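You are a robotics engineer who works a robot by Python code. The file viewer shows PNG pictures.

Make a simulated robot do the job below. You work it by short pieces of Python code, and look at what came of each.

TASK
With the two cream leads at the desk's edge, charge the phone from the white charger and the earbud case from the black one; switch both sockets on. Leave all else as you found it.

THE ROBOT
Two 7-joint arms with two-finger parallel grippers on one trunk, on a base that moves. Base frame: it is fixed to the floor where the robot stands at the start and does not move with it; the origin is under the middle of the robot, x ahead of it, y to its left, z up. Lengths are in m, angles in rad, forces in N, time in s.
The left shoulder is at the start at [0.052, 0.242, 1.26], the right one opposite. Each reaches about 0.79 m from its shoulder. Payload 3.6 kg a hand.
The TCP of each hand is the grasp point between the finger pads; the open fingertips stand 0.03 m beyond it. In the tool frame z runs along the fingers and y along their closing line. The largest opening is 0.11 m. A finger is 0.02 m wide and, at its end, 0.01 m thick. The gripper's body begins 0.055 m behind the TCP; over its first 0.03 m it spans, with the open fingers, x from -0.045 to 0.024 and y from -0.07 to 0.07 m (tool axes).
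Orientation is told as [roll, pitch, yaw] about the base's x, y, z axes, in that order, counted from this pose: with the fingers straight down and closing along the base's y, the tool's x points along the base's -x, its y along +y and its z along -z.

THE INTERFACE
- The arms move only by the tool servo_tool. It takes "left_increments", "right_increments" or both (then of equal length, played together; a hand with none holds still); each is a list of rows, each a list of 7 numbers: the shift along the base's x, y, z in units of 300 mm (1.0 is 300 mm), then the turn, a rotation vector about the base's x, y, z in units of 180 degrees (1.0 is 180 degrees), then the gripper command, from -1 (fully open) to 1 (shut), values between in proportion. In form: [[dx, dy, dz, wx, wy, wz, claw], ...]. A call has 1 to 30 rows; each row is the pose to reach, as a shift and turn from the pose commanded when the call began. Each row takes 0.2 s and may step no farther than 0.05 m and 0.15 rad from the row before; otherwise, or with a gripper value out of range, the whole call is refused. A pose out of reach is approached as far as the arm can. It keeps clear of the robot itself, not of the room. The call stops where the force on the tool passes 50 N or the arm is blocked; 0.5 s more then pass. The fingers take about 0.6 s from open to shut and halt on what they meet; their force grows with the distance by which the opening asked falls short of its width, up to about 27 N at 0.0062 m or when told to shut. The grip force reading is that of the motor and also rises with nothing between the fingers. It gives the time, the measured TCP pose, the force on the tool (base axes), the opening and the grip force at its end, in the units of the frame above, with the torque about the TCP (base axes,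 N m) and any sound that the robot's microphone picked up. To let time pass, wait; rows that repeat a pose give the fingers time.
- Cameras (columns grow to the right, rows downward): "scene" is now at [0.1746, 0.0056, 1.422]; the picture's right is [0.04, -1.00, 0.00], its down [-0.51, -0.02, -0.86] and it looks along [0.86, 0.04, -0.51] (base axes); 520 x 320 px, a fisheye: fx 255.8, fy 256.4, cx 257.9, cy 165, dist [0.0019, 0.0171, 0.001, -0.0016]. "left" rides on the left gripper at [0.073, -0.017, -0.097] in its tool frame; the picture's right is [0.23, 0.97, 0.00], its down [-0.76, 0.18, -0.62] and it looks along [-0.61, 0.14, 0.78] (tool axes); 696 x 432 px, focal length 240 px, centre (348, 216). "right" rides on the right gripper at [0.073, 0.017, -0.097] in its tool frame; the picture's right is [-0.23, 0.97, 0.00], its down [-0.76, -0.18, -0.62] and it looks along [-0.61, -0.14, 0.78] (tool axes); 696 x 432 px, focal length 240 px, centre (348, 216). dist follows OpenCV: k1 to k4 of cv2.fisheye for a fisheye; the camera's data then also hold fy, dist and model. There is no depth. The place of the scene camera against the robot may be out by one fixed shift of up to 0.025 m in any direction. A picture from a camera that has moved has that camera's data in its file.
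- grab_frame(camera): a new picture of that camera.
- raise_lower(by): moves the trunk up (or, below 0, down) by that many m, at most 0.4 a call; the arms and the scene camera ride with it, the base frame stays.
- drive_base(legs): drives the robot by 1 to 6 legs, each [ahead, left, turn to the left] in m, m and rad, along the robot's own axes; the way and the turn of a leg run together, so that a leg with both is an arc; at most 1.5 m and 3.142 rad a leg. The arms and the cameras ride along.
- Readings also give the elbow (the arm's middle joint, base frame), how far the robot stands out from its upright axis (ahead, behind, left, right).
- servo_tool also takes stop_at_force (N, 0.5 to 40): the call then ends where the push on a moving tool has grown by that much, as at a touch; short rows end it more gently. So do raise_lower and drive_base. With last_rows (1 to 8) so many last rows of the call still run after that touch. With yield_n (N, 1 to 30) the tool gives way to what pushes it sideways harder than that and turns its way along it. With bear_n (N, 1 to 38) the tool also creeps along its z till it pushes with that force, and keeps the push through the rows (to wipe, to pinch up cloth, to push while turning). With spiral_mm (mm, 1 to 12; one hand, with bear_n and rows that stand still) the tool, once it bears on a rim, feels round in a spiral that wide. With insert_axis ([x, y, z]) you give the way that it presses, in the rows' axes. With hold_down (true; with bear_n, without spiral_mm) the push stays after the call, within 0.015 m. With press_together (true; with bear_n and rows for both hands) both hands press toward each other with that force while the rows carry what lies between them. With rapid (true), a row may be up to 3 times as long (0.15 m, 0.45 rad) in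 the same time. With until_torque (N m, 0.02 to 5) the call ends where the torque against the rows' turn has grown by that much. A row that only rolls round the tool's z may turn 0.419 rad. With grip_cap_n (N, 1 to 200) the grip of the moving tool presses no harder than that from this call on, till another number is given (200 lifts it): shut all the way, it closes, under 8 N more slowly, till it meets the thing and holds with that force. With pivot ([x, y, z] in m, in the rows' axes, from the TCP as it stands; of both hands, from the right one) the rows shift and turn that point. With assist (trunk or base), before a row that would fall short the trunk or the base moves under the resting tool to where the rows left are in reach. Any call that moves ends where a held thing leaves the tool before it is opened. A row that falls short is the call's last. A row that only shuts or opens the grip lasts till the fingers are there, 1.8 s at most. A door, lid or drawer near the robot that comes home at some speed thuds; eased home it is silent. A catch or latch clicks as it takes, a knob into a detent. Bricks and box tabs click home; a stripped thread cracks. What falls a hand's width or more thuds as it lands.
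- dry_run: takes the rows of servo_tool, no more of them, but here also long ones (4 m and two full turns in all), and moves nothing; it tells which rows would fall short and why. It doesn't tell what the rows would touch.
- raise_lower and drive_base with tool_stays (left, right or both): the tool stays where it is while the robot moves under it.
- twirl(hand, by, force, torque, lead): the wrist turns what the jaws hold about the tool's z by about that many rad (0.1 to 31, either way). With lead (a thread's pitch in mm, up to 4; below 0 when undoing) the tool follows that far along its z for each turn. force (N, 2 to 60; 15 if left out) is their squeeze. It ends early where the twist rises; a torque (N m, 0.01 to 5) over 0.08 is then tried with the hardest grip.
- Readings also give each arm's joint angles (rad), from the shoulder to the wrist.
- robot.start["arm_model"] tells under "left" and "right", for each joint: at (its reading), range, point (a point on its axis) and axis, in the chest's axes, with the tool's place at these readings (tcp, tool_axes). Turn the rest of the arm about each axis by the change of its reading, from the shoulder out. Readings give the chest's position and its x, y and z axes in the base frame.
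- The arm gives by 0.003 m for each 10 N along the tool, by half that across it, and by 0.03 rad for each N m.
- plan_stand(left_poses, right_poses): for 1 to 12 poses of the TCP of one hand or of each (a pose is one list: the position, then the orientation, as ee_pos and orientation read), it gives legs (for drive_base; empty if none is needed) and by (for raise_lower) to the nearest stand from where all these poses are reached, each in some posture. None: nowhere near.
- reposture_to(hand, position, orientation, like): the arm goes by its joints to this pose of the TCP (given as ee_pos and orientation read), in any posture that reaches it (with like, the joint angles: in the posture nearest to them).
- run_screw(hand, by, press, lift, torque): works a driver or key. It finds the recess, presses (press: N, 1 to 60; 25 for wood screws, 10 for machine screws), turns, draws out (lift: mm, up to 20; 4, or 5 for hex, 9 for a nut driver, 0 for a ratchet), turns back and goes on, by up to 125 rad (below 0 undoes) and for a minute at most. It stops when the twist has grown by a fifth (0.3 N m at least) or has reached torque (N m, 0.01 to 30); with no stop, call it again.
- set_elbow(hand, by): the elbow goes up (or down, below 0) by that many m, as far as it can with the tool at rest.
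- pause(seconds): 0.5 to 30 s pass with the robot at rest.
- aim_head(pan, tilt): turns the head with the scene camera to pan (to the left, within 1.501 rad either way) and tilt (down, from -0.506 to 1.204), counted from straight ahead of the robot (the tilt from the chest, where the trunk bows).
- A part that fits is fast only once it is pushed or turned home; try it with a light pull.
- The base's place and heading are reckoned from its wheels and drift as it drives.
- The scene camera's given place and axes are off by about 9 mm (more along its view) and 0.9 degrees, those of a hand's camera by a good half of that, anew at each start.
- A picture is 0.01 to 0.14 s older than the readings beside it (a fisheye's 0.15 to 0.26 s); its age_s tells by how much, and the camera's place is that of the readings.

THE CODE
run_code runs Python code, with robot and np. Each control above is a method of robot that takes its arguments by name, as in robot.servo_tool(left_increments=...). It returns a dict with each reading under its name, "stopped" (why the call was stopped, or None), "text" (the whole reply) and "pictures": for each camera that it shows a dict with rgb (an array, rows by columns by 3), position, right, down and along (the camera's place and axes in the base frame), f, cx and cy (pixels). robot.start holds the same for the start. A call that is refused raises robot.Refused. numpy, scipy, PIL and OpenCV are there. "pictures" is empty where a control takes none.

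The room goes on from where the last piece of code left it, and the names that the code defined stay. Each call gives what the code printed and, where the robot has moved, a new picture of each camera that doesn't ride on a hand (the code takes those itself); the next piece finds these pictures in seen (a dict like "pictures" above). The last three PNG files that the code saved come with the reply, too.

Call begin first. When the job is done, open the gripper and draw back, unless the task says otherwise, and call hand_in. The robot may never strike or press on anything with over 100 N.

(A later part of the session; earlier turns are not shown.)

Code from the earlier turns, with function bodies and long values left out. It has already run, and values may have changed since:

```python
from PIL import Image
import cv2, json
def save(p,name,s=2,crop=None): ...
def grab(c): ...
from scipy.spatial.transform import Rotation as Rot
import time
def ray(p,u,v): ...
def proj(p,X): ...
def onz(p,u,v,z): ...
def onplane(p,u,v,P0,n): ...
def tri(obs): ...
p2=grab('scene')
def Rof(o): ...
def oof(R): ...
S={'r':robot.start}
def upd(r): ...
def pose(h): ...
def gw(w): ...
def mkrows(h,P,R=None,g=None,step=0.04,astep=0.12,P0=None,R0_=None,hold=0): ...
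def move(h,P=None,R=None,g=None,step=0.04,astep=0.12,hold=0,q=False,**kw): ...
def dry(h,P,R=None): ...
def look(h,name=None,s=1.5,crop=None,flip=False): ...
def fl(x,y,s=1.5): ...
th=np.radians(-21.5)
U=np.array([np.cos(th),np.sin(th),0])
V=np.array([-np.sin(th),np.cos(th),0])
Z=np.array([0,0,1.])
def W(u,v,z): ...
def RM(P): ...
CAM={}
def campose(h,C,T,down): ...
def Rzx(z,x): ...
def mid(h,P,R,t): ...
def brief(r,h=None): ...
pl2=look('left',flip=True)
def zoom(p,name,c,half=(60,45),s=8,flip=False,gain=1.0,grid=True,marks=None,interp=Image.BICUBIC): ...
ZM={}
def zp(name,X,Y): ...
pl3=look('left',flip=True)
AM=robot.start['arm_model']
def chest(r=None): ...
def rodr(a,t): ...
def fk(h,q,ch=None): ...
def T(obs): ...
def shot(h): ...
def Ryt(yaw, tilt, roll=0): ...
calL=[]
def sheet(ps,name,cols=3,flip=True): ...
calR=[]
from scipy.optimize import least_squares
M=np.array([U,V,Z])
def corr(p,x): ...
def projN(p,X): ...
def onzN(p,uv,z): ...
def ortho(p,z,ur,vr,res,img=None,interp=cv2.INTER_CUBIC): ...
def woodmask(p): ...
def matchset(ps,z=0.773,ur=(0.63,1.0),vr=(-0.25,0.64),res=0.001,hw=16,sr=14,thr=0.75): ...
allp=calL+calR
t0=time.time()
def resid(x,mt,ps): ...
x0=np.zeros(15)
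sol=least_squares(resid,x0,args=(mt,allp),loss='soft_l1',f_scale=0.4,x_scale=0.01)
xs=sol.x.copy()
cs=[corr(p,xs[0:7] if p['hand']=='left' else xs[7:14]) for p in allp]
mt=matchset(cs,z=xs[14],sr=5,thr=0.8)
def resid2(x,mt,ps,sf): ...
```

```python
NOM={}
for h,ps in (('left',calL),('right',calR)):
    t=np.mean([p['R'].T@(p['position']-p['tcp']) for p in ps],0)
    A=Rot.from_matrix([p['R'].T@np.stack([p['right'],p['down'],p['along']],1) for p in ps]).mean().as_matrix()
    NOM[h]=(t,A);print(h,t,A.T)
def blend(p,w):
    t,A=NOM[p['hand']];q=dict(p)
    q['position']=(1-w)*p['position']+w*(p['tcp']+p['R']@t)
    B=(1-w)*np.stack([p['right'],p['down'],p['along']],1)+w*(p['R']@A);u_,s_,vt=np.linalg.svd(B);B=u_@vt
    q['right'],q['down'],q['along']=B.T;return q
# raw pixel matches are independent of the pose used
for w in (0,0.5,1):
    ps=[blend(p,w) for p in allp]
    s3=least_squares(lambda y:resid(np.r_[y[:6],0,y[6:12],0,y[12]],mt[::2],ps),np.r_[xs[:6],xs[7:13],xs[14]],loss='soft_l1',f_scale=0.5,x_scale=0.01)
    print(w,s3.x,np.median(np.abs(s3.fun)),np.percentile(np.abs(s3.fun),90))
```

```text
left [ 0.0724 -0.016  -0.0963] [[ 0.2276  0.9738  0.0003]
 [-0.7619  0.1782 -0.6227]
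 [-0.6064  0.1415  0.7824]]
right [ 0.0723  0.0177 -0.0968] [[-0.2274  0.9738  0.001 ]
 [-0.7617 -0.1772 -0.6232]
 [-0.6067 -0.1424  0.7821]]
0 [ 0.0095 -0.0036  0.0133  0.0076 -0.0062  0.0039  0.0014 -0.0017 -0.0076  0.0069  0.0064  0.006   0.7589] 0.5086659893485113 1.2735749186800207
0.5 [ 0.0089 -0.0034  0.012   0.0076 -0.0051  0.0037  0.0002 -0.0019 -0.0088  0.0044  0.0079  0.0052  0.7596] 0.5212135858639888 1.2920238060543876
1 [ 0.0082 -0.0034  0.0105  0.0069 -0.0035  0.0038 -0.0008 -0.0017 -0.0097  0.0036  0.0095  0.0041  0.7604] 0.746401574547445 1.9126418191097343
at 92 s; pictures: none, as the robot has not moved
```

```python
CX={'left':np.array([0.0095,-0.0037,0.013,0.0062,-0.0056,0.0032]),'right':np.array([0.0014,-0.0014,-0.0078,0.0068,0.0074,0.0044])}
ZD=0.7593
CT={}
for h in NOM:
    t,A=NOM[h]; CT[h]=(t+A@CX[h][:3],A@Rot.from_rotvec(CX[h][3:]).as_matrix()); print(h,CT[h][0])
CAM=CT
def shot(h,pause=0.5):
    r=upd(robot.pause(seconds=pause)); p=grab(h); p['tcp']=np.array(r[h+'_ee_pos']); p['R']=Rof(r[h+'_orientation']); p['hand']=h; p['w']=r[h+'_width']
    return fix(p)
def fix(p):
    q=corr(blend(p,0.3),CX[p['hand']]); t,A=CT[p['hand']]
    q['R']=np.stack([q['right'],q['down'],q['along']],1)@A.T; q['tcp']=q['position']-q['R']@t
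    return q
def toolcam(p):
    q=dict(p);t,A=CT[p['hand']];q['position']=t;q['right'],q['down'],q['along']=A.T;return q
cL=[fix(p) for p in calL];cR=[fix(p) for p in calR]
for nm,p in (('z1.png',cL[0]),('z2.png',cR[0])):
    tc=toolcam(p)
    zoom(p,nm,(348,200),(170,90),3,True,1.2,marks=[proj(tc,[x,y,z]) for x in(-.01,.01) for y in (-.055,.055) for z in (0.03,0)])
for nm,a,b in [('wport',(277.7,158),(341.4,165.2)),('bport',(243,162.7),(297.5,164.6)),('led1',(314.5,225.7),(363.6,219.7)),('led2',(278,218.6),(322.5,212.3)),('tl',(350,243),(397.5,234.5)),('bl',(349,116),(400,127.5)),('apron',fl(486,205),fl(420,235)),('apronback',fl(720,297),fl(680,313))]:
    print(nm,T([(corr(pl2,CX['left']),*a),(corr(pl3,CX['left']),*b)]))
def omap(p,name,z,ur,vr,res=0.0004,gain=1.0,st=0.01,marks=None):
    from PIL import ImageDraw
    o,_,_=ortho(p,z,ur,vr,res); im=Image.fromarray(np.clip(o*float(gain),0,255).astype(np.uint8));d=ImageDraw.Draw(im)
    for u in np.arange(np.ceil(ur[0]/st)*st,ur[1],st):
        y=(ur[1]-u)/res;d.line([(0,y),(8,y)],fill=(0,0,255));d.text((10,y-5),'%.3f'%u,fill=(0,0,255))
    for v in np.arange(np.ceil(vr[0]/st)*st,vr[1],st):
        x=(vr[1]-v)/res;d.line([(x,0),(x,8)],fill=(0,0,255));d.text((x-12,10),'%.3f'%v,fill=(0,0,255))
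    for m in marks or []:
        X,Y=(vr[1]-m[1])/res,(ur[1]-m[0])/res;d.line([(X-4,Y),(X+4,Y)],fill=(255,0,0));d.line([(X,Y-4),(X,Y+4)],fill=(255,0,0))
    im.save(name);OM[name]=(ur[1],vr[1],res,z)
OM={}
def op(name,X,Y):
    u1,v1,res,z=OM[name];return np.array([u1-Y*res,v1-X*res,z])
omap(cL[6],'z3.png',ZD+0.006,(0.6,1.1),(0.28,0.6),0.0005,st=0.02)
```

```text
left [ 0.0695 -0.0056 -0.0838]
right [ 0.0777  0.0204 -0.102 ]
wport (array([0.7016, 0.599 , 0.4695]), [array([-0.2,  0.6]), array([ 0.2, -0.5])])
bport (array([0.7968, 0.6008, 0.4692]), [array([-0.2,  0.5]), array([ 0.1, -0.5])])
led1 (array([0.701 , 0.65  , 0.5555]), [array([-0.2,  0.7]), array([ 0.1, -0.6])])
led2 (array([0.7949, 0.651 , 0.5556]), [array([-0.2,  0.8]), array([ 0.2, -0.7])])
tl (array([0.6461, 0.661 , 0.5721]), [array([-0.2,  0.8]), array([ 0.1, -0.6])])
bl (array([0.6506, 0.6647, 0.42  ]), [array([-0.2,  0.4]), array([ 0.2, -0.3])])
apron (array([0.6183, 0.669 , 0.6327]), [array([-0. ,  0.3]), array([ 0. , -0.2])])
apronback (array([1.1388, 0.6652, 0.6321]), [array([-0.3,  1. ]), array([ 0.2, -0.9])])
at 92 s; pictures: z1.png, z2.png, z3.png
```

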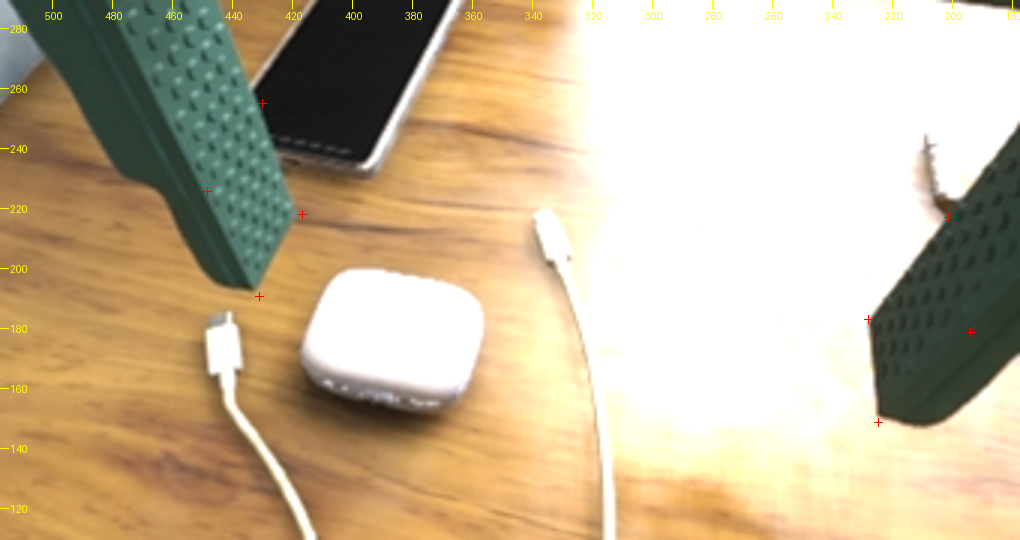

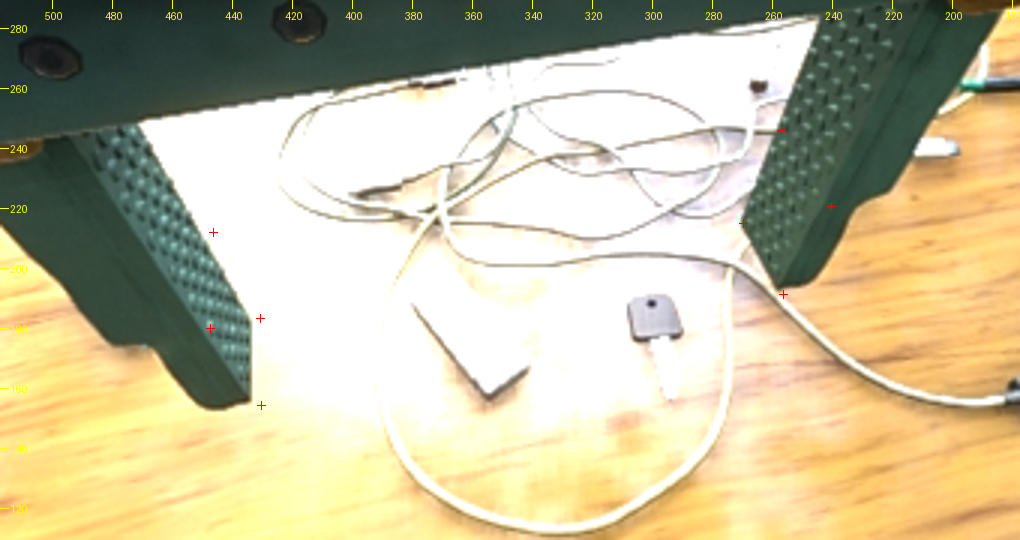

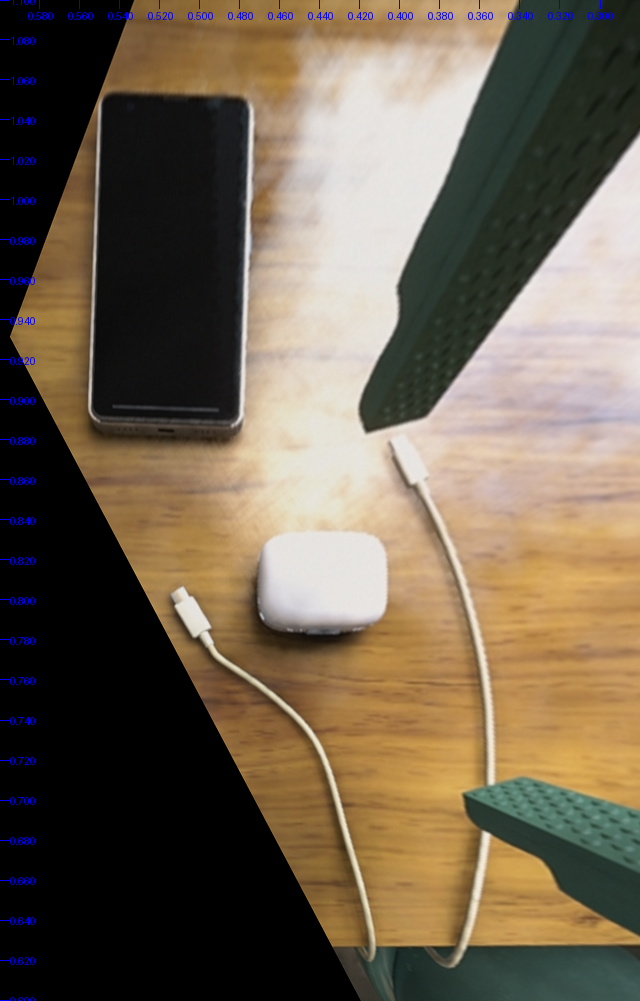

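```python
r=move('left',W(0.76,0.44,0.88),Ryt(0,55))
r=move('left',W(0.79,0.44,0.835),Ryt(0,58))
q1=shot('left'); save(dict(rgb=q1['rgb'][::-1,::-1]),'left.png',1.5)
zoom(q1,'z1.png',proj(q1,W(0.785,0.44,0.772)),(90,50),6,True,1.2)
```

```text
left uvz [0.7561 0.4392 0.8763] ori [0.005, -0.952, -0.378] F(uvz) [ 0.  -0.1  0. ] T [-0.02  0.    0.  ] w 0.1099 ff 0.0 elb [0.35 0.55 1.08]
  t 94.2 stopped None []
left uvz [0.7899 0.4416 0.8354] ori [-0.012, -1.015, -0.367] F(uvz) [ 0.7  0.1 -0.4] T [ 0.   -0.01  0.02] w 0.1099 ff 0.0 elb [0.37 0.53 1.03]
  t 95.1 stopped None []
at 96 s; pictures: scene, left.png, z1.png
```

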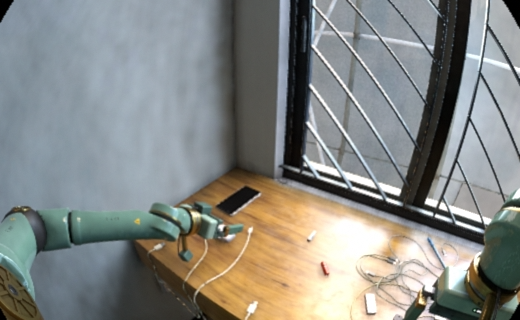

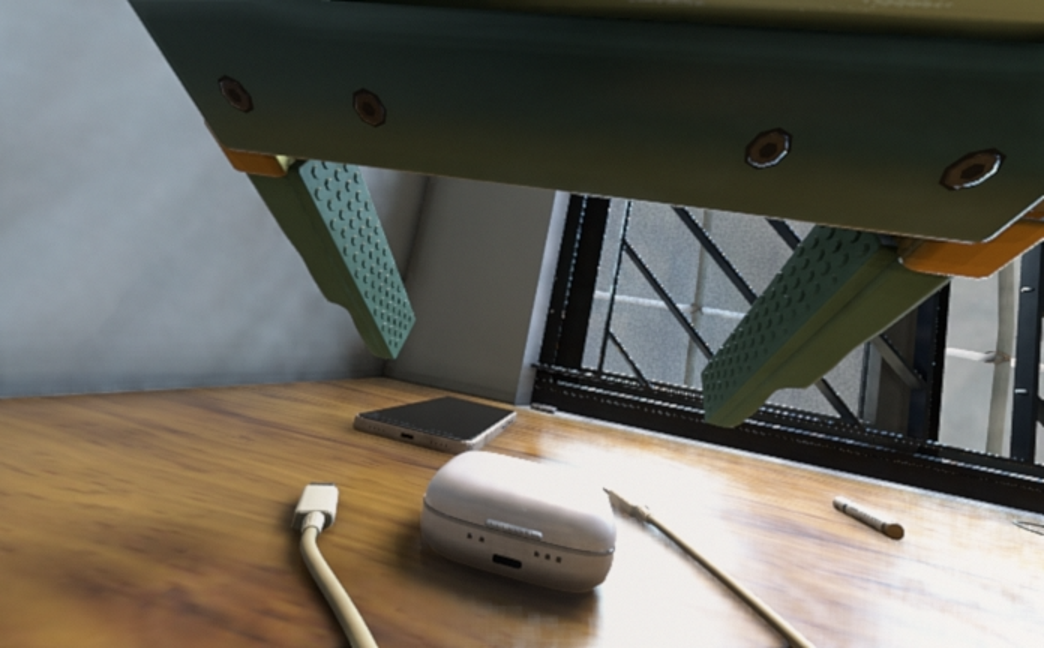

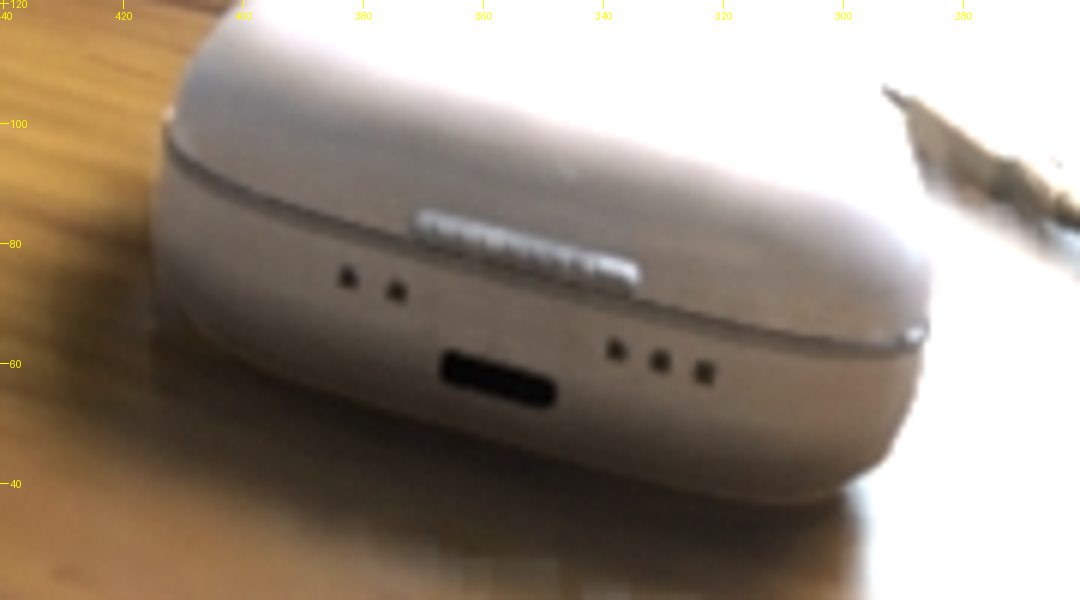

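```python
r=move('left',W(0.72,0.42,0.93),Ryt(0,30))
print('desk right end',RM(onplane(p2,306,200,W(0.62,0,0),U)),RM(onz(p2,337,249,0)))
print(S['r']['chest axes'],RM(S['r']['chest position']),S['r']['stands out'])
P,R=campose('right',W(0.50,-0.52,0.86),W(0.45,0.0,0.80),Z)
print(RM(P),oof(R));dry('right',P,R)
P2,R2=campose('right',W(0.50,-0.52,1.0),W(0.42,0.0,0.55),-Z)
print(RM(P2),oof(R2));dry('right',P2,R2)
```

```text
left uvz [0.7182 0.4198 0.9304] ori [0.007, -0.526, -0.379] F(uvz) [ 0.  -0.3 -0.4] T [-0.    0.03 -0.05] w 0.1099 ff 0.0 elb [0.36 0.55 1.1 ]
  t 97.1 stopped None []
desk right end [ 0.62   -0.3629  0.6292] [ 0.6034 -0.6744  0.    ]
[[0.9114, -0.3639, -0.1922], [0.3708, 0.9287, -0.0002], [0.1786, -0.071, 0.9814]] [ 0.2938 -0.0007  1.1405] [0.517, 0.305, 0.618, 0.412]
[ 0.4907 -0.3913  0.8453] [-0.2317 -0.7629  1.6098]
right hand would fall short: row 4, 5, 6, 7 (row 4: joint 3, 4, 7 at its end (1 is at the shoulder); short by 0.043 m and 0.227 rad; another posture of the arm reaches the last pose; with assist the robot looks for a place from which the rows are in reach)
[ 0.482  -0.4231  0.9155] [ 1.3888  1.3392 -0.3922]
right hand would fall short: row 7 (row 7: joint 7 at its end (1 is at the shoulder); short by 0.025 m and 0.105 rad; another posture of the arm reaches the last pose; with assist the robot looks for a place from which the rows are in reach)
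at 97 s; pictures: scene
```

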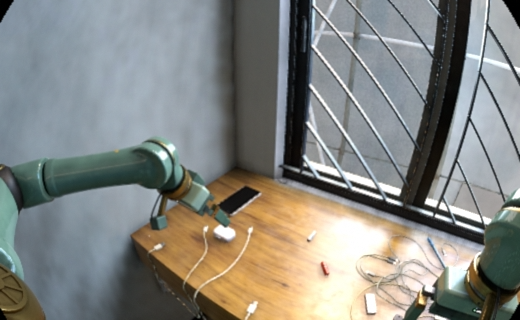

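```python
for yaw,tilt in [(-60,-50),(-80,-50),(-40,-60),(-100,-40)]:
    print(yaw,tilt,end=' ');dry('right',W(0.52,-0.36,0.92),Ryt(yaw,tilt))
```

```text
-60 -50 every row is in reach
-80 -50 every row is in reach
-40 -60 every row is in reach
-100 -40 every row is in reach
at 97 s; pictures: scene
```

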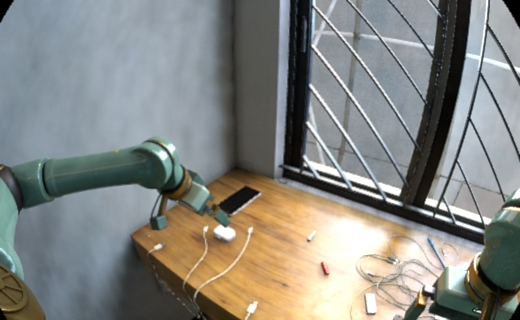

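```python
r=move('right',W(0.56,-0.18,0.95),Ryt(-60,-40))
r=move('right',W(0.55,-0.24,0.93),Ryt(-85,-78))
b1=shot('right')
from PIL import ImageDraw
def sidegrid(p,name,vplane,us,zs,s=1.6):
    im=Image.fromarray(np.clip(p['rgb']*1.5,0,255).astype(np.uint8)).resize((int(696*s),int(432*s)));d=ImageDraw.Draw(im)
    for u in us:
        for z in zs:
            X=W(u,vplane,z)
            if (X-p['position'])@p['along']>0.05:
                x,y=proj(p,X)*s;d.ellipse([x-2,y-2,x+2,y+2],fill=(255,0,0));d.text((x+3,y),'%.1f,%.1f'%(u,z),fill=(255,255,0))
    im.save(name)
sidegrid(b1,'z1.png',0,np.arange(0.2,0.71,0.1),np.arange(0.1,1.0,0.1))
```

```text
right uvz [ 0.5603 -0.1809  0.9462] ori [0.0, 0.702, -1.424] F(uvz) [ 0.4 -0.4 -0.1] T [ 0.01  0.02 -0.02] w 0.1099 ff 0.0 elb [ 0.46 -0.51  1.18]
  t 99.7 stopped None []
right uvz [ 0.5486 -0.2415  0.9283] ori [-0.022, 1.355, -1.886] F(uvz) [-0.3 -0.1  0.2] T [-0.02 -0.01  0.  ] w 0.1099 ff 0.0 elb [ 0.35 -0.55  1.12]
  t 101.6 stopped None []
at 102 s; pictures: scene, z1.png
```

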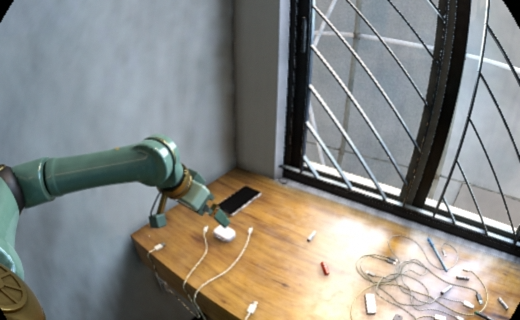

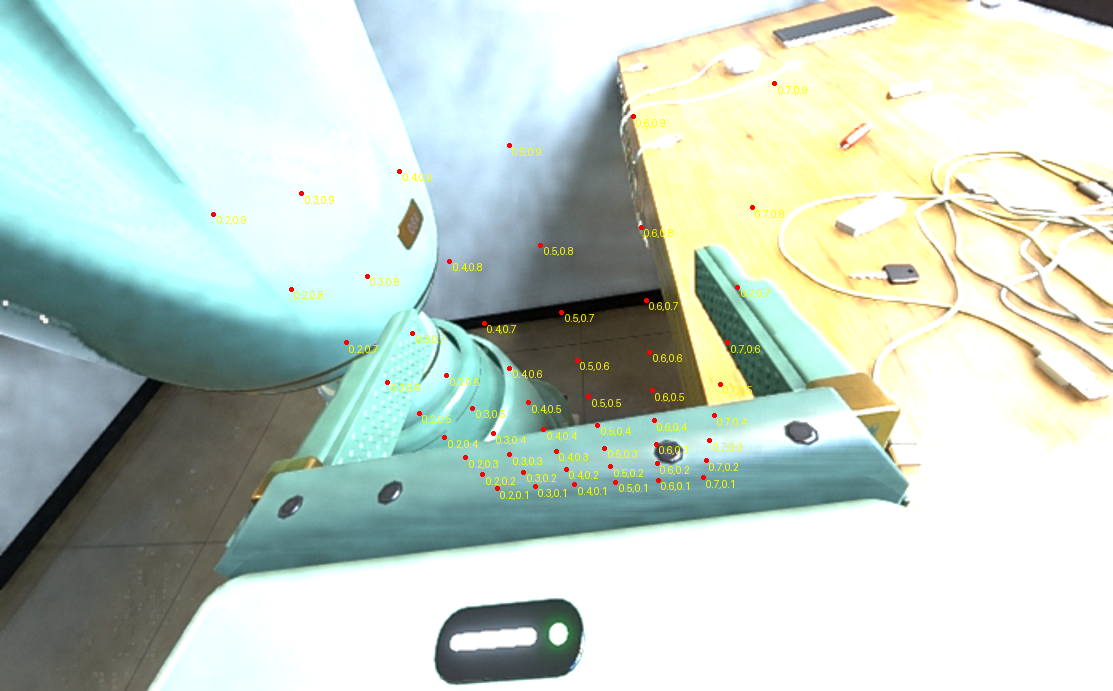

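```python
r=move('right',W(0.58,-0.15,0.97),Ryt(-30,-20))
CH=[(1.2609,0.033,5.1),(1.1405,0.066,11.1),(0.9637,0.148,24.2),(0.888,0.185,30.0)]
def chest_at(bu,bv,hd,z):
    zs=[c[0] for c in CH][::-1];off=np.interp(z,zs,[c[1] for c in CH][::-1]);pit=np.radians(np.interp(z,zs,[c[2] for c in CH][::-1]))
    a=th+np.radians(hd);Rc=Rot.from_euler('xyz',[0,pit,a]).as_matrix()
    return W(bu,bv,z)+off*np.array([np.cos(a),np.sin(a),0]),Rc
def ik(h,P,R,q0,ch=None,n=60):
    q=np.array(q0,float);rg=np.array(AM[h]['range'])
    for i in range(n):
        p,Rr,pts,axs=fk(h,q,ch);e=np.r_[P-p,0.2*Rot.from_matrix(R@Rr.T).as_rotvec()]
        if np.linalg.norm(e)<2e-4: return q
        J=np.vstack([np.cross(axs,p-pts).T,0.2*axs.T])
        dq=J.T@np.linalg.solve(J@J.T+1e-4*np.eye(6),e);m=np.abs(dq).max()
        q=np.clip(q+dq*min(1,0.4/m),rg[:,0]+0.03,rg[:,1]-0.03)
    return None
VW=0.668;UF=0.62
BOX=[((UF,-0.7,0.63),(1.2,VW+.1,ZD)),((-2,0.40,0.73),(-0.005,1,0.86))]
def sdbox(X,b):
    lo,hi=np.array(b[0]),np.array(b[1]);d=np.maximum(lo-X,X-hi)
    return np.linalg.norm(np.maximum(d,0),axis=-1)+np.minimum(d.max(-1),0)
def clear(h,q,ch=None):
    p,Rr,pts,axs=fk(h,q,ch);out=[]
    for a,b,rad in ((pts[1],pts[3],0.062),(pts[3],pts[5],0.05),(pts[5],pts[6],0.048)):
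        X=(a+np.linspace(0,1,9)[:,None]*(b-a))@M.T
        out.append(min(VW-X[:,1].max(),min(sdbox(X,bx).min() for bx in BOX))-rad)
    return min(out)
def marg(h,q):
    rg=np.array(AM[h]['range']);return np.minimum(q-rg[:,0],rg[:,1]-q).min()
rng=np.random.default_rng(0)
def iks(h,P,R,ch=None,n=12):
    rg=np.array(AM[h]['range']);out=[]
    for i in range(n):
        q=ik(h,P,R,rg[:,0]+(rg[:,1]-rg[:,0])*rng.uniform(.15,.85,7),ch,40)
        if q is not None: out.append(q)
    return out
def wrist(P,R): return P-0.19*R[:,2]
def reach(h,P,R,ch):
    sh=ch[0]+ch[1]@np.array(AM[h]['point'][1]);return np.linalg.norm(wrist(P,R)-sh)
LP=[(W(0.86,0.517,0.79),Ryt(0,35)),(W(0.775,0.495,0.79),Ryt(27,35)),(W(0.755,0.438,0.79),Ryt(0,35))]
RP=[(W(0.96,0.495,0.79),Ryt(70,45)),(W(0.818,0.438,0.792),Ryt(180,0))]
for bu,bv,hd,z in [(0.36,0.1,0,1.14),(0.36,0.15,15,1.1),(0.36,0.15,25,1.1),(0.34,0.2,20,1.1),(0.34,0.12,30,1.1)]:
    ch=chest_at(bu,bv,hd,z)
    print(bu,bv,hd,z,'Lsh',RM(ch[0]+ch[1]@np.array(AM['left']['point'][1])),np.round([reach('left',*x,ch) for x in LP],2),np.round([reach('right',*x,ch) for x in RP],2))
```

```text
right uvz [ 0.5806 -0.1473  0.9699] ori [-0.007, 0.346, -0.902] F(uvz) [ 0.4  0.8 -0.4] T [-0.02  0.   -0.02] w 0.1099 ff 0.0 elb [ 0.54 -0.44  1.23]
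  t 104.9 stopped None []
0.36 0.1 0 1.14 Lsh [0.4453 0.3415 1.1365] [0.4  0.32 0.29] [0.72 0.71]
0.36 0.15 15 1.1 Lsh [0.3976 0.4101 1.0956] [0.4  0.32 0.29] [0.6  0.59]
0.36 0.15 25 1.1 Lsh [0.3519 0.4127 1.0956] [0.44 0.36 0.33] [0.56 0.54]
0.34 0.2 20 1.1 Lsh [0.3548 0.4624 1.0956] [0.43 0.36 0.33] [0.56 0.54]
0.34 0.12 30 1.1 Lsh [0.309  0.381  1.0956] [0.49 0.4  0.37] [0.57 0.56]
at 105 s; pictures: scene
```

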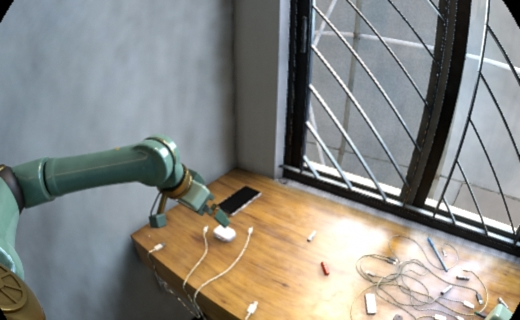

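```python
def Rwall(down,camup):
    d=np.radians(down);z=np.cos(d)*V-np.sin(d)*Z
    return Rzx(z,Z if camup else -Z)
t0=time.time()
for h,stands in (('left',[(0.28,0.12,0),(0.32,0.12,0),(0.32,0.12,-15),(0.32,0.15,15)]),('right',[(0.28,0.1,60),(0.28,0.05,90),(0.3,0.2,45)])):
  for st in stands:
    ch=chest_at(*st,0.89)
    res=[]
    for down in (-15,5,20,35):
        R=Rwall(down,True);P=W(0.797,0.585,0.47)-0.027*R[:,2]
        qs=iks(h,P,R,ch,14)
        res.append(round(max([clear(h,q,ch) for q in qs]),3) if qs else None)
    print(h,st,res,round(time.time()-t0))
```

```text
left (0.28, 0.12, 0) [np.float64(0.011), np.float64(0.036), np.float64(0.018), np.float64(-0.015)] 1
left (0.32, 0.12, 0) [np.float64(0.013), np.float64(0.036), np.float64(0.014), np.float64(-0.051)] 2
left (0.32, 0.12, -15) [np.float64(-0.011), np.float64(0.002), np.float64(0.007), np.float64(-0.015)] 3
left (0.32, 0.15, 15) [np.float64(-0.002), np.float64(0.03), np.float64(0.013), np.float64(-0.014)] 4
right (0.28, 0.1, 60) [np.float64(-0.033), np.float64(-0.029), np.float64(-0.088), np.float64(-0.106)] 4
right (0.28, 0.05, 90) [np.float64(-0.004), np.float64(0.024), np.float64(0.005), np.float64(-0.015)] 4
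right (0.3, 0.2, 45) [np.float64(-0.053), np.float64(-0.043), np.float64(-0.111), np.float64(-0.101)] 5
at 105 s; pictures: none, as the robot has not moved
```

```python
r=move('right',W(0.64,-0.24,0.97),Ryt(0,10))
r=move('left',W(0.73,0.11,0.92),Ryt(-30,35))
r=upd(robot.set_elbow(hand='left',by=-0.12)); brief(r,'left'); print(r['left_joint angles'],r['right_joint angles'],r['stands out'])
```

```text
right uvz [ 0.641  -0.2414  0.9698] ori [0.008, -0.167, -0.371] F(uvz) [ 1.  -0.  -0.8] T [-0.02  0.02 -0.01] w 0.1099 ff 0.2 elb [ 0.48 -0.49  1.24]
  t 106.8 stopped None []
left uvz [0.7329 0.1114 0.9223] ori [-0.004, -0.614, -0.892] F(uvz) [-0.3 -0.2 -0.1] T [0.   0.   0.01] w 0.1099 ff 0.1 elb [0.52 0.42 0.98]
  t 109.0 stopped None []
left uvz [0.7328 0.1121 0.9226] ori [-0.004, -0.616, -0.895] F(uvz) [-0.1  0.2 -0.1] T [-0.02  0.01 -0.01] w 0.1099 ff 0.0 elb [0.47 0.27 0.87]
  t 110.5 stopped None []
[0.625, 0.133, -0.349, 2.15, 1.26, -2.37, 0.953] [2.384, 0.979, -2.206, 2.307, -1.969, 1.442, -2.318] [0.562, 0.305, 0.334, 0.559]
at 110 s; pictures: scene
```

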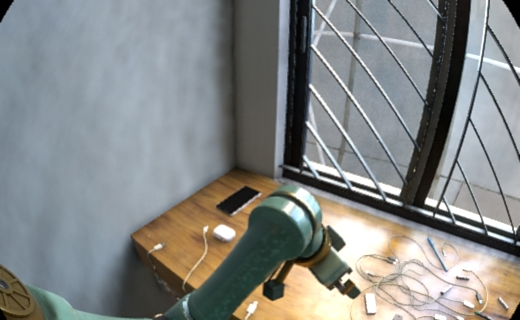

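```python
def base():
    b=S['r']['robot x, y, heading'];x=RM([b[0],b[1],0]);return x[0],x[1],np.degrees(b[2]-th)
r=upd(robot.drive_base(legs=[[0.11,0.12,0],[0,0,np.radians(29)]])); brief(r); print(base(),RM(r['chest position']))
r=upd(robot.aim_head(pan=0.05,tilt=0.62))
r=move('left',W(0.78,0.48,0.87),Ryt(0,35))
a1=shot('left'); save(dict(rgb=a1['rgb'][::-1,::-1]),'left.png',1.5)
```

```text
left uvz [0.7213 0.4629 0.921 ] ori [0.0, -0.618, -0.387] F(uvz) [-0.8  0.1  0.3] T [-0.03 -0.01  0.01] w 0.1099 ff 0.0 elb [0.41 0.47 0.87]
right uvz [0.8152 0.1121 0.9703] ori [0.002, -0.172, 0.141] F(uvz) [0.5 0.7 1.3] T [-0.02  0.01  0.02] w 0.1099 ff 0.1 elb [ 0.8  -0.18  1.23]
  t 113.9 stopped None []
(np.float64(0.33071519732344096), np.float64(0.11758970303269561), np.float64(29.12033867523995)) [0.3935 0.1527 1.1412]
left uvz [0.7793 0.4805 0.8741] ori [0.0, -0.609, -0.374] F(uvz) [0.1 0.3 0.4] T [-0.02 -0.01 -0.04] w 0.1099 ff 0.1 elb [0.42 0.48 0.87]
  t 116.2 stopped None []
at 117 s; pictures: scene, left.png
```

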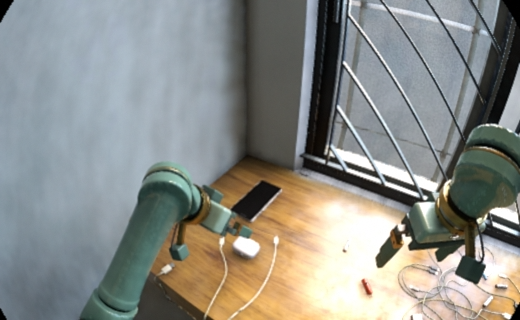

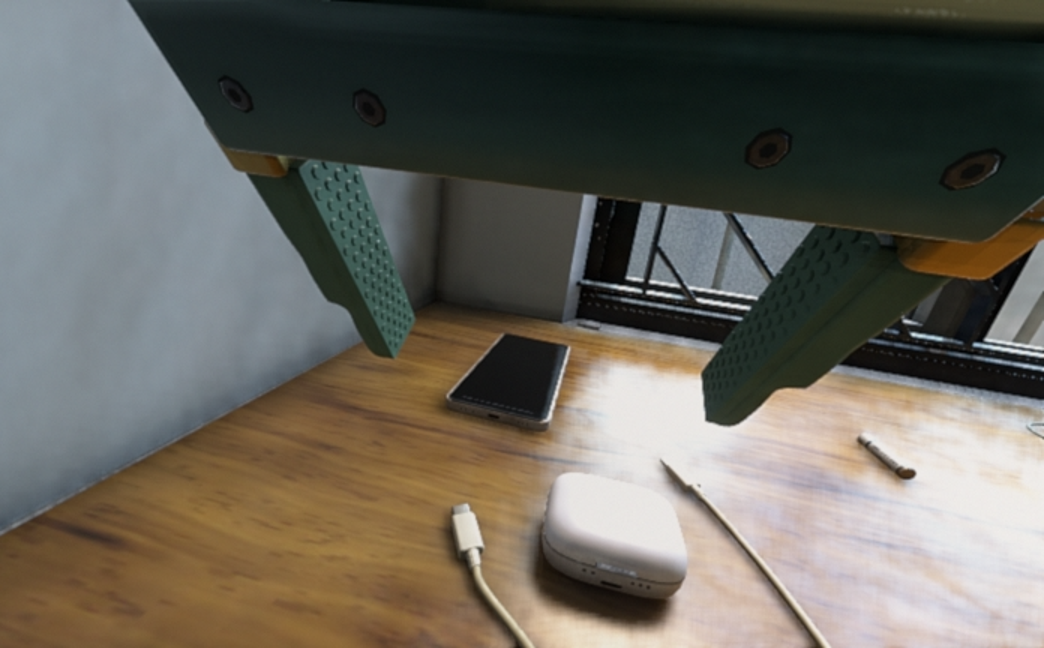

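```python
ph=[]
for (u,v,z,yaw,tilt) in [(0.875,0.52,0.825,0,50),(0.87,0.52,0.83,-25,30),(0.86,0.53,0.83,25,25),(0.84,0.51,0.835,10,-5)]:
    r=move('left',W(u,v,z),Ryt(yaw,tilt)); ph.append(shot('left'))
sheet(ph,'sheet.png',2)
omap(ph[3],'z1.png',ZD+0.0064,(0.76,0.92),(0.43,0.57),0.00016)
```

```text
left uvz [0.8737 0.5214 0.8245] ori [0.002, -0.871, -0.376] F(uvz) [ 0.1  0.4 -0.2] T [ 0.03 -0.03  0.01] w 0.1099 ff 0.1 elb [0.45 0.49 0.89]
  t 117.7 stopped None []
left uvz [0.8682 0.5216 0.8262] ori [-0.004, -0.521, -0.811] F(uvz) [-0.4 -0.1 -0.2] T [0.01 0.   0.03] w 0.1099 ff 0.0 elb [0.5  0.51 0.95]
  t 120.3 stopped None []
left uvz [0.8605 0.5265 0.8309] ori [-0.005, -0.441, 0.062] F(uvz) [-0.4 -0.5 -0.6] T [ 0.02 -0.01 -0.01] w 0.1099 ff 0.0 elb [0.51 0.48 0.94]
  t 122.8 stopped None []
left uvz [0.8395 0.5114 0.835 ] ori [-0.004, 0.093, -0.205] F(uvz) [ 0.5  0.7 -0.8] T [-0.01 -0.   -0.01] w 0.1099 ff 0.1 elb [0.57 0.46 1.03]
  t 124.9 stopped None []
at 125 s; pictures: scene, sheet.png, z1.png
```

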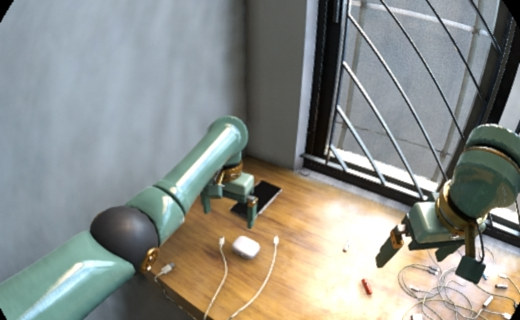

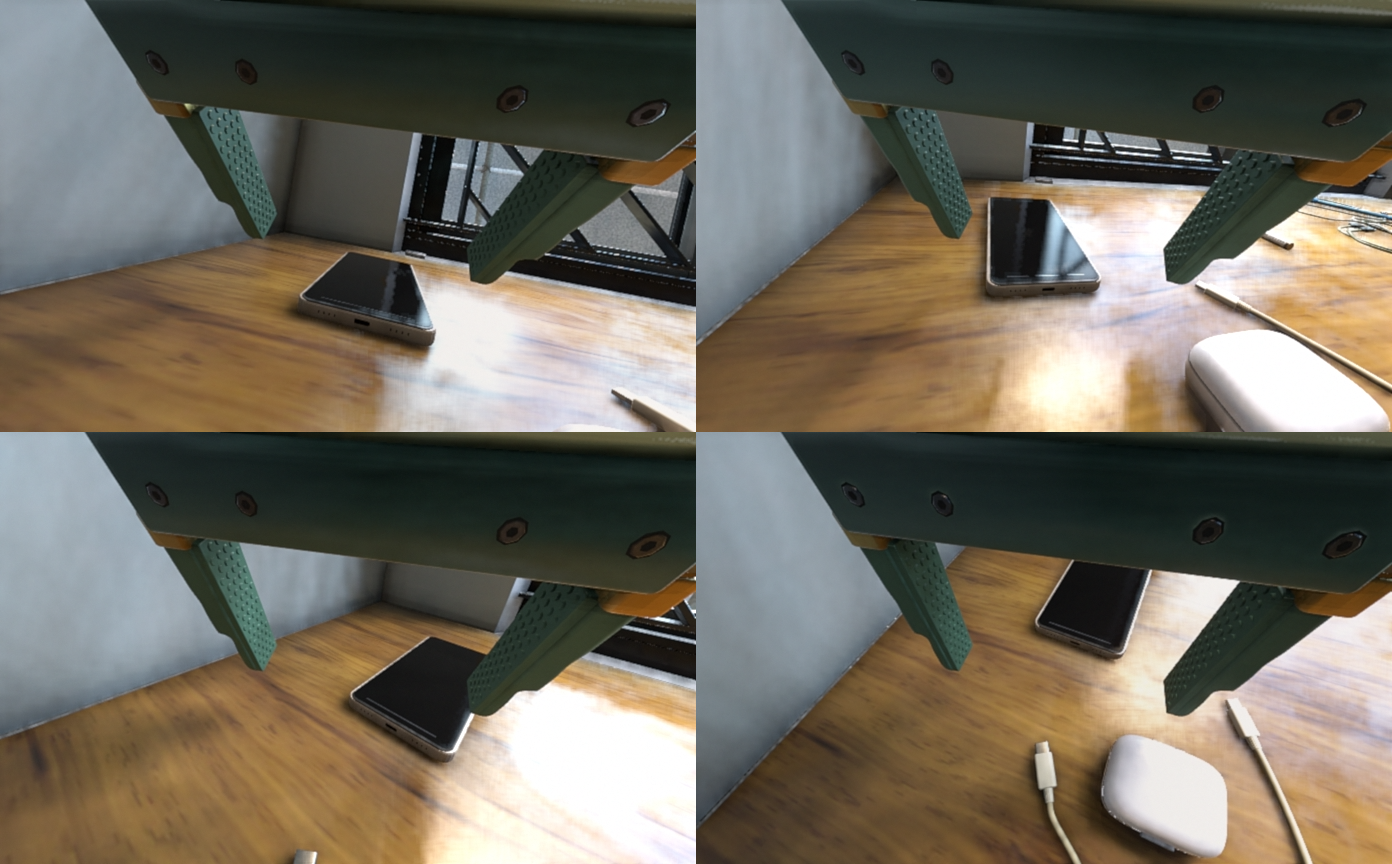

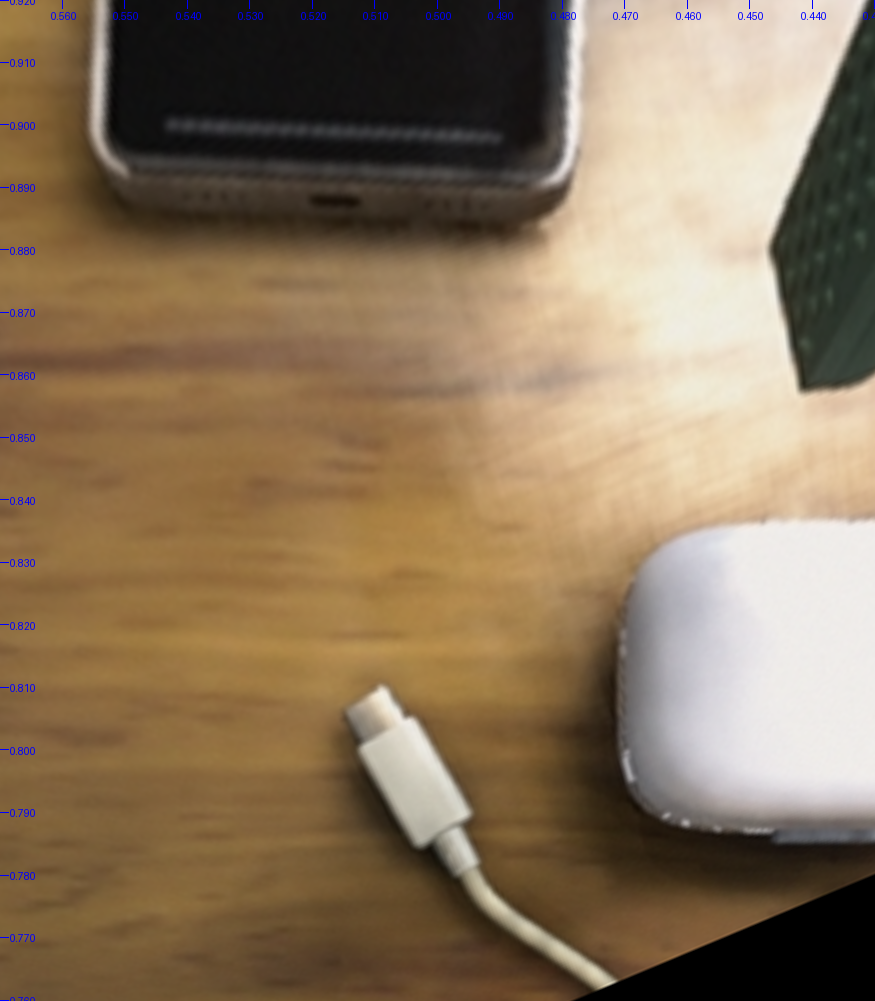

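```python
def darkc(p,uv,hw=(9,5),frac=0.5):
    g=p['rgb'].astype(float).mean(2);u0,v0=int(round(uv[0])),int(round(uv[1]))
    a=g[v0-hw[1]:v0+hw[1]+1,u0-hw[0]:u0+hw[0]+1]
    return a
def tiles(ps,Xs,name,half=20,s=10,gain=1.5,cols=2,marks=None):
    ims=[]
    for k,p in enumerate(ps):
        X=Xs[k] if isinstance(Xs,list) else Xs
        zoom(p,'/tmp/t.png',proj(p,X),(half,half),s,True,gain,marks=[proj(p,m) for m in (marks or [])]);ims.append((np.array(Image.open('/tmp/t.png')),ZM['/tmp/t.png']))
    n=ims[0][0].shape[0];TL[name]=([i[1] for i in ims],cols,n,ps);a=[i[0] for i in ims]
    while len(a)%cols:a.append(a[0]*0)
    Image.fromarray(np.vstack([np.hstack(a[i:i+cols]) for i in range(0,len(a),cols)])).save(name)
TL={}
def tp(name,X,Y):
    zs,cols,n,ps=TL[name];k=int(Y//n)*cols+int(X//n);ZM['_']=zs[k]
    return (ps[k],*zp('_',X%n,Y%n))
tiles(ph,W(0.889,0.516,0.764),'z1.png',20,12,2.0)
r=move('left',W(0.80,0.51,0.83),Ryt(28,25)); c1a=shot('left')
r=move('left',W(0.80,0.52,0.835),Ryt(-25,20)); c1b=shot('left')
tiles([ph[3],a1,c1a,c1b],W(0.796,0.504,0.765),'z2.png',40,6,1.2)
```

```text
left uvz [0.8013 0.5093 0.8298] ori [-0.001, -0.435, 0.11] F(uvz) [-0.3 -0.3  0.1] T [ 0.02 -0.    0.  ] w 0.1099 ff 0.0 elb [0.46 0.47 0.89]
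  t 126.9 stopped None []
left uvz [0.7996 0.5204 0.8371] ori [-0.003, -0.357, -0.811] F(uvz) [0.9 0.4 0.1] T [0.03 0.03 0.01] w 0.1099 ff 0.0 elb [0.47 0.52 0.92]
  t 129.4 stopped None []
at 130 s; pictures: scene, z1.png, t.png, z2.png
```

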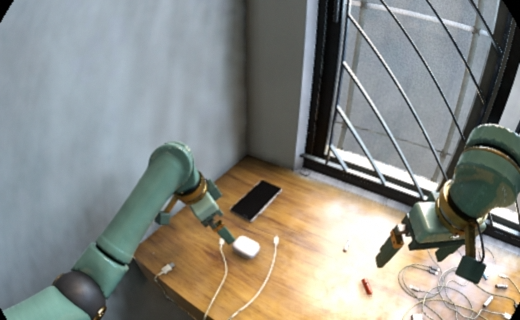

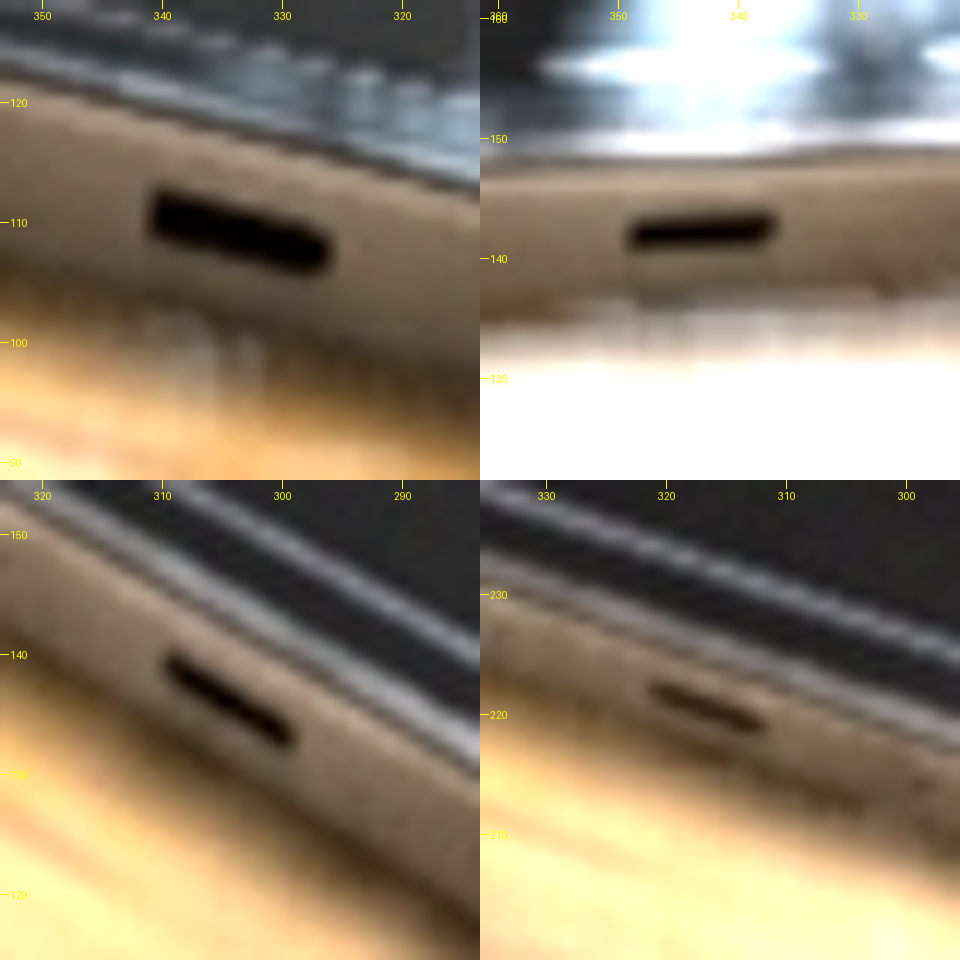

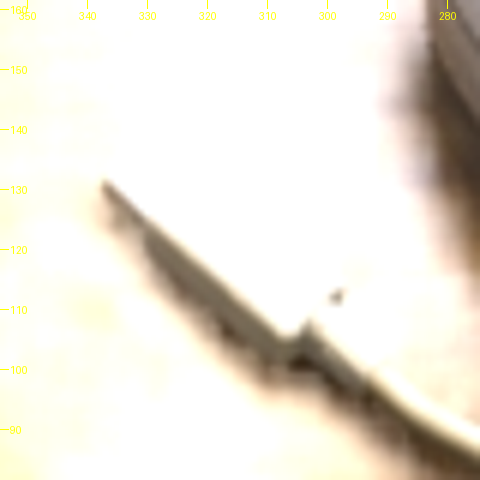

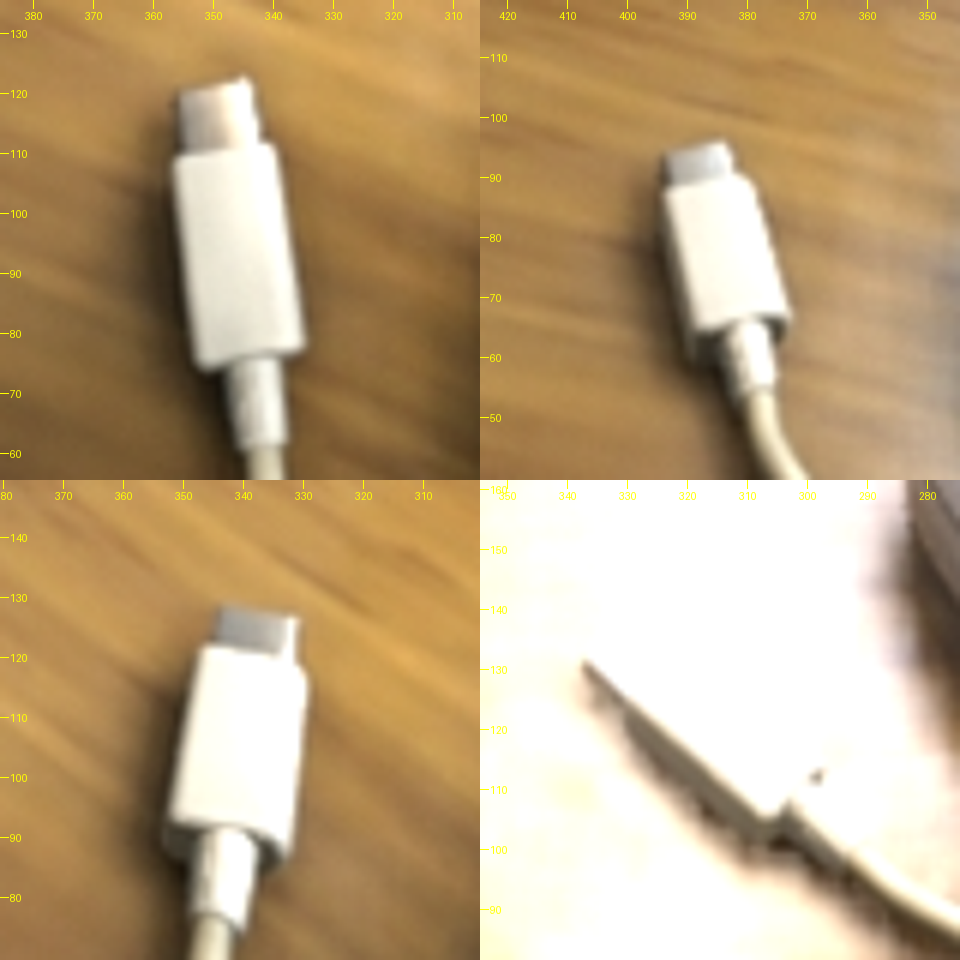

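```python
def tiles(ps,Xs,name,half=20,s=10,gain=1.5,cols=2,marks=None):
    ims=[]
    for k,p in enumerate(ps):
        X=Xs[k] if isinstance(Xs,list) else Xs
        mk=marks[k] if isinstance(marks,tuple) else marks
        zoom(p,'/tmp/t.bmp',proj(p,X),(half,half),s,True,gain,marks=[proj(p,m) for m in (mk or [])]);ims.append((np.array(Image.open('/tmp/t.bmp')),ZM['/tmp/t.bmp']))
    n=ims[0][0].shape[0];TL[name]=([i[1] for i in ims],cols,n,ps);a=[i[0] for i in ims]
    while len(a)%cols:a.append(a[0]*0)
    Image.fromarray(np.vstack([np.hstack(a[i:i+cols]) for i in range(0,len(a),cols)])).save(name)
def TT(name,pts): return T([tp(name,*q) for q in pts])
PORT_P=TT('z1.png',[(241,233),(703,232),(229,702),(707,708)]);print('phone port',PORT_P)
print('L',TT('z1.png',[(150,213),(629,237),(165,661),(651,689)]),'R',TT('z1.png',[(333,254),(778,226),(295,743),(765,727)]))
for nm,pts in dict(RL=[(197,371),(697,331),(170,820)],RR=[(306,346),(790,314),(293,845)],FL=[(173,158),(663,190),(202,646)],FR=[(275,144),(752,177),(309,675)],TL=[(179,94),(665,154),(219,606)],TR=[(250,77),(727,141),(299,618)],boot=[(263,446),(762,391),(218,920)]).items():
    print(nm,TT('z2.png',pts))
omap(ph[1],'z1.png',ZD+0.009,(0.87,1.07),(0.45,0.58),0.00022)
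```

```text
phone port (array([0.8889, 0.5163, 0.7643]), [array([1.1, 0.4]), array([-0.2,  0.3]), array([ 0.1, -0.4]), array([-0.5, -0.1])])
L (array([0.8891, 0.5203, 0.7642]), [array([1. , 0.5]), array([-0.1,  0.4]), array([ 0.1, -0.7]), array([-0.4, -0. ])]) R (array([0.8888, 0.5122, 0.7644]), [array([1.1, 0.4]), array([-0.2,  0.2]), array([-0.1, -0.3]), array([-0.4, -0.2])])
RL (array([0.7844, 0.5025, 0.7649]), [array([-1.6, -0.1]), array([ 0.8, -0.2]), array([0.7, 0.6])])
RR (array([0.7903, 0.4938, 0.7636]), [array([-1.2, -0. ]), array([ 0.4, -0. ]), array([0.8, 0.2])])
FL (array([0.8008, 0.5123, 0.7642]), [array([-1.4, -0. ]), array([ 0.6, -0.2]), array([0.7, 0.5])])
FR (array([0.8062, 0.5032, 0.7635]), [array([-1.3, -0.1]), array([ 0.5, -0.5]), array([0.5, 0.9])])
TL (array([0.8069, 0.5145, 0.7631]), [array([-1.1, -0.2]), array([ 0.8, -0.2]), array([0.2, 0.4])])
TR (array([0.8115, 0.5081, 0.7626]), [array([-1.3, -0.1]), array([ 0.7, -0.2]), array([0.5, 0.4])])
boot (array([0.7811, 0.4944, 0.7635]), [array([-1.6, -0.2]), array([ 1. , -0.1]), array([0.6, 0.3])])
at 130 s; pictures: z1.png
```

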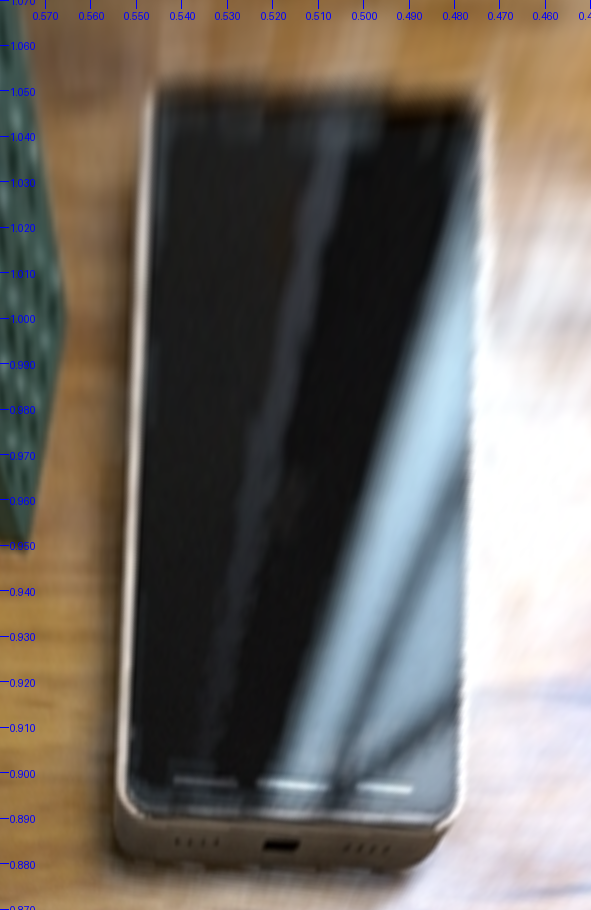

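```python
APX=np.array([0.01,0,0.03])
def at(pt,Pw,R): return np.asarray(Pw)-R@np.asarray(pt)
Rg=Ryt(30.8,35);Ag=W(0.7919,0.5009,ZD)
r=move('left',at(APX,Ag+0.035*Z,Rg),Rg,g=gw(0.021),hold=3)
r=move('left',at(APX,Ag+0.012*Z,Rg),Rg,step=0.01,hold=2)
g1=shot('left');print(RM(g1['tcp']+g1['R']@APX))
tc=toolcam(g1)
zoom(g1,'z1.png',proj(g1,Ag),(60,60),8,True,1.3,marks=[proj(tc,[x,y*g1['w']/2,0.03]) for x in(-.01,.01) for y in (-1,1)]+[proj(g1,Ag+0.005*Z)])
```

```text
left uvz [0.7858 0.4965 0.8243] ori [0.002, -0.607, 0.164] F(uvz) [0.6 0.3 0.2] T [-0.01  0.04  0.  ] w 0.0212 ff 0.1 elb [0.43 0.46 0.87]
  t 132.3 stopped None []
left uvz [0.7837 0.4961 0.8022] ori [0.002, -0.607, 0.164] F(uvz) [ 0.1 -0.1  0.1] T [ 0.01  0.   -0.02] w 0.0212 ff 0.0 elb [0.42 0.46 0.86]
  t 133.6 stopped None []
[0.7915 0.4996 0.7721]
at 134 s; pictures: scene, z1.png
```

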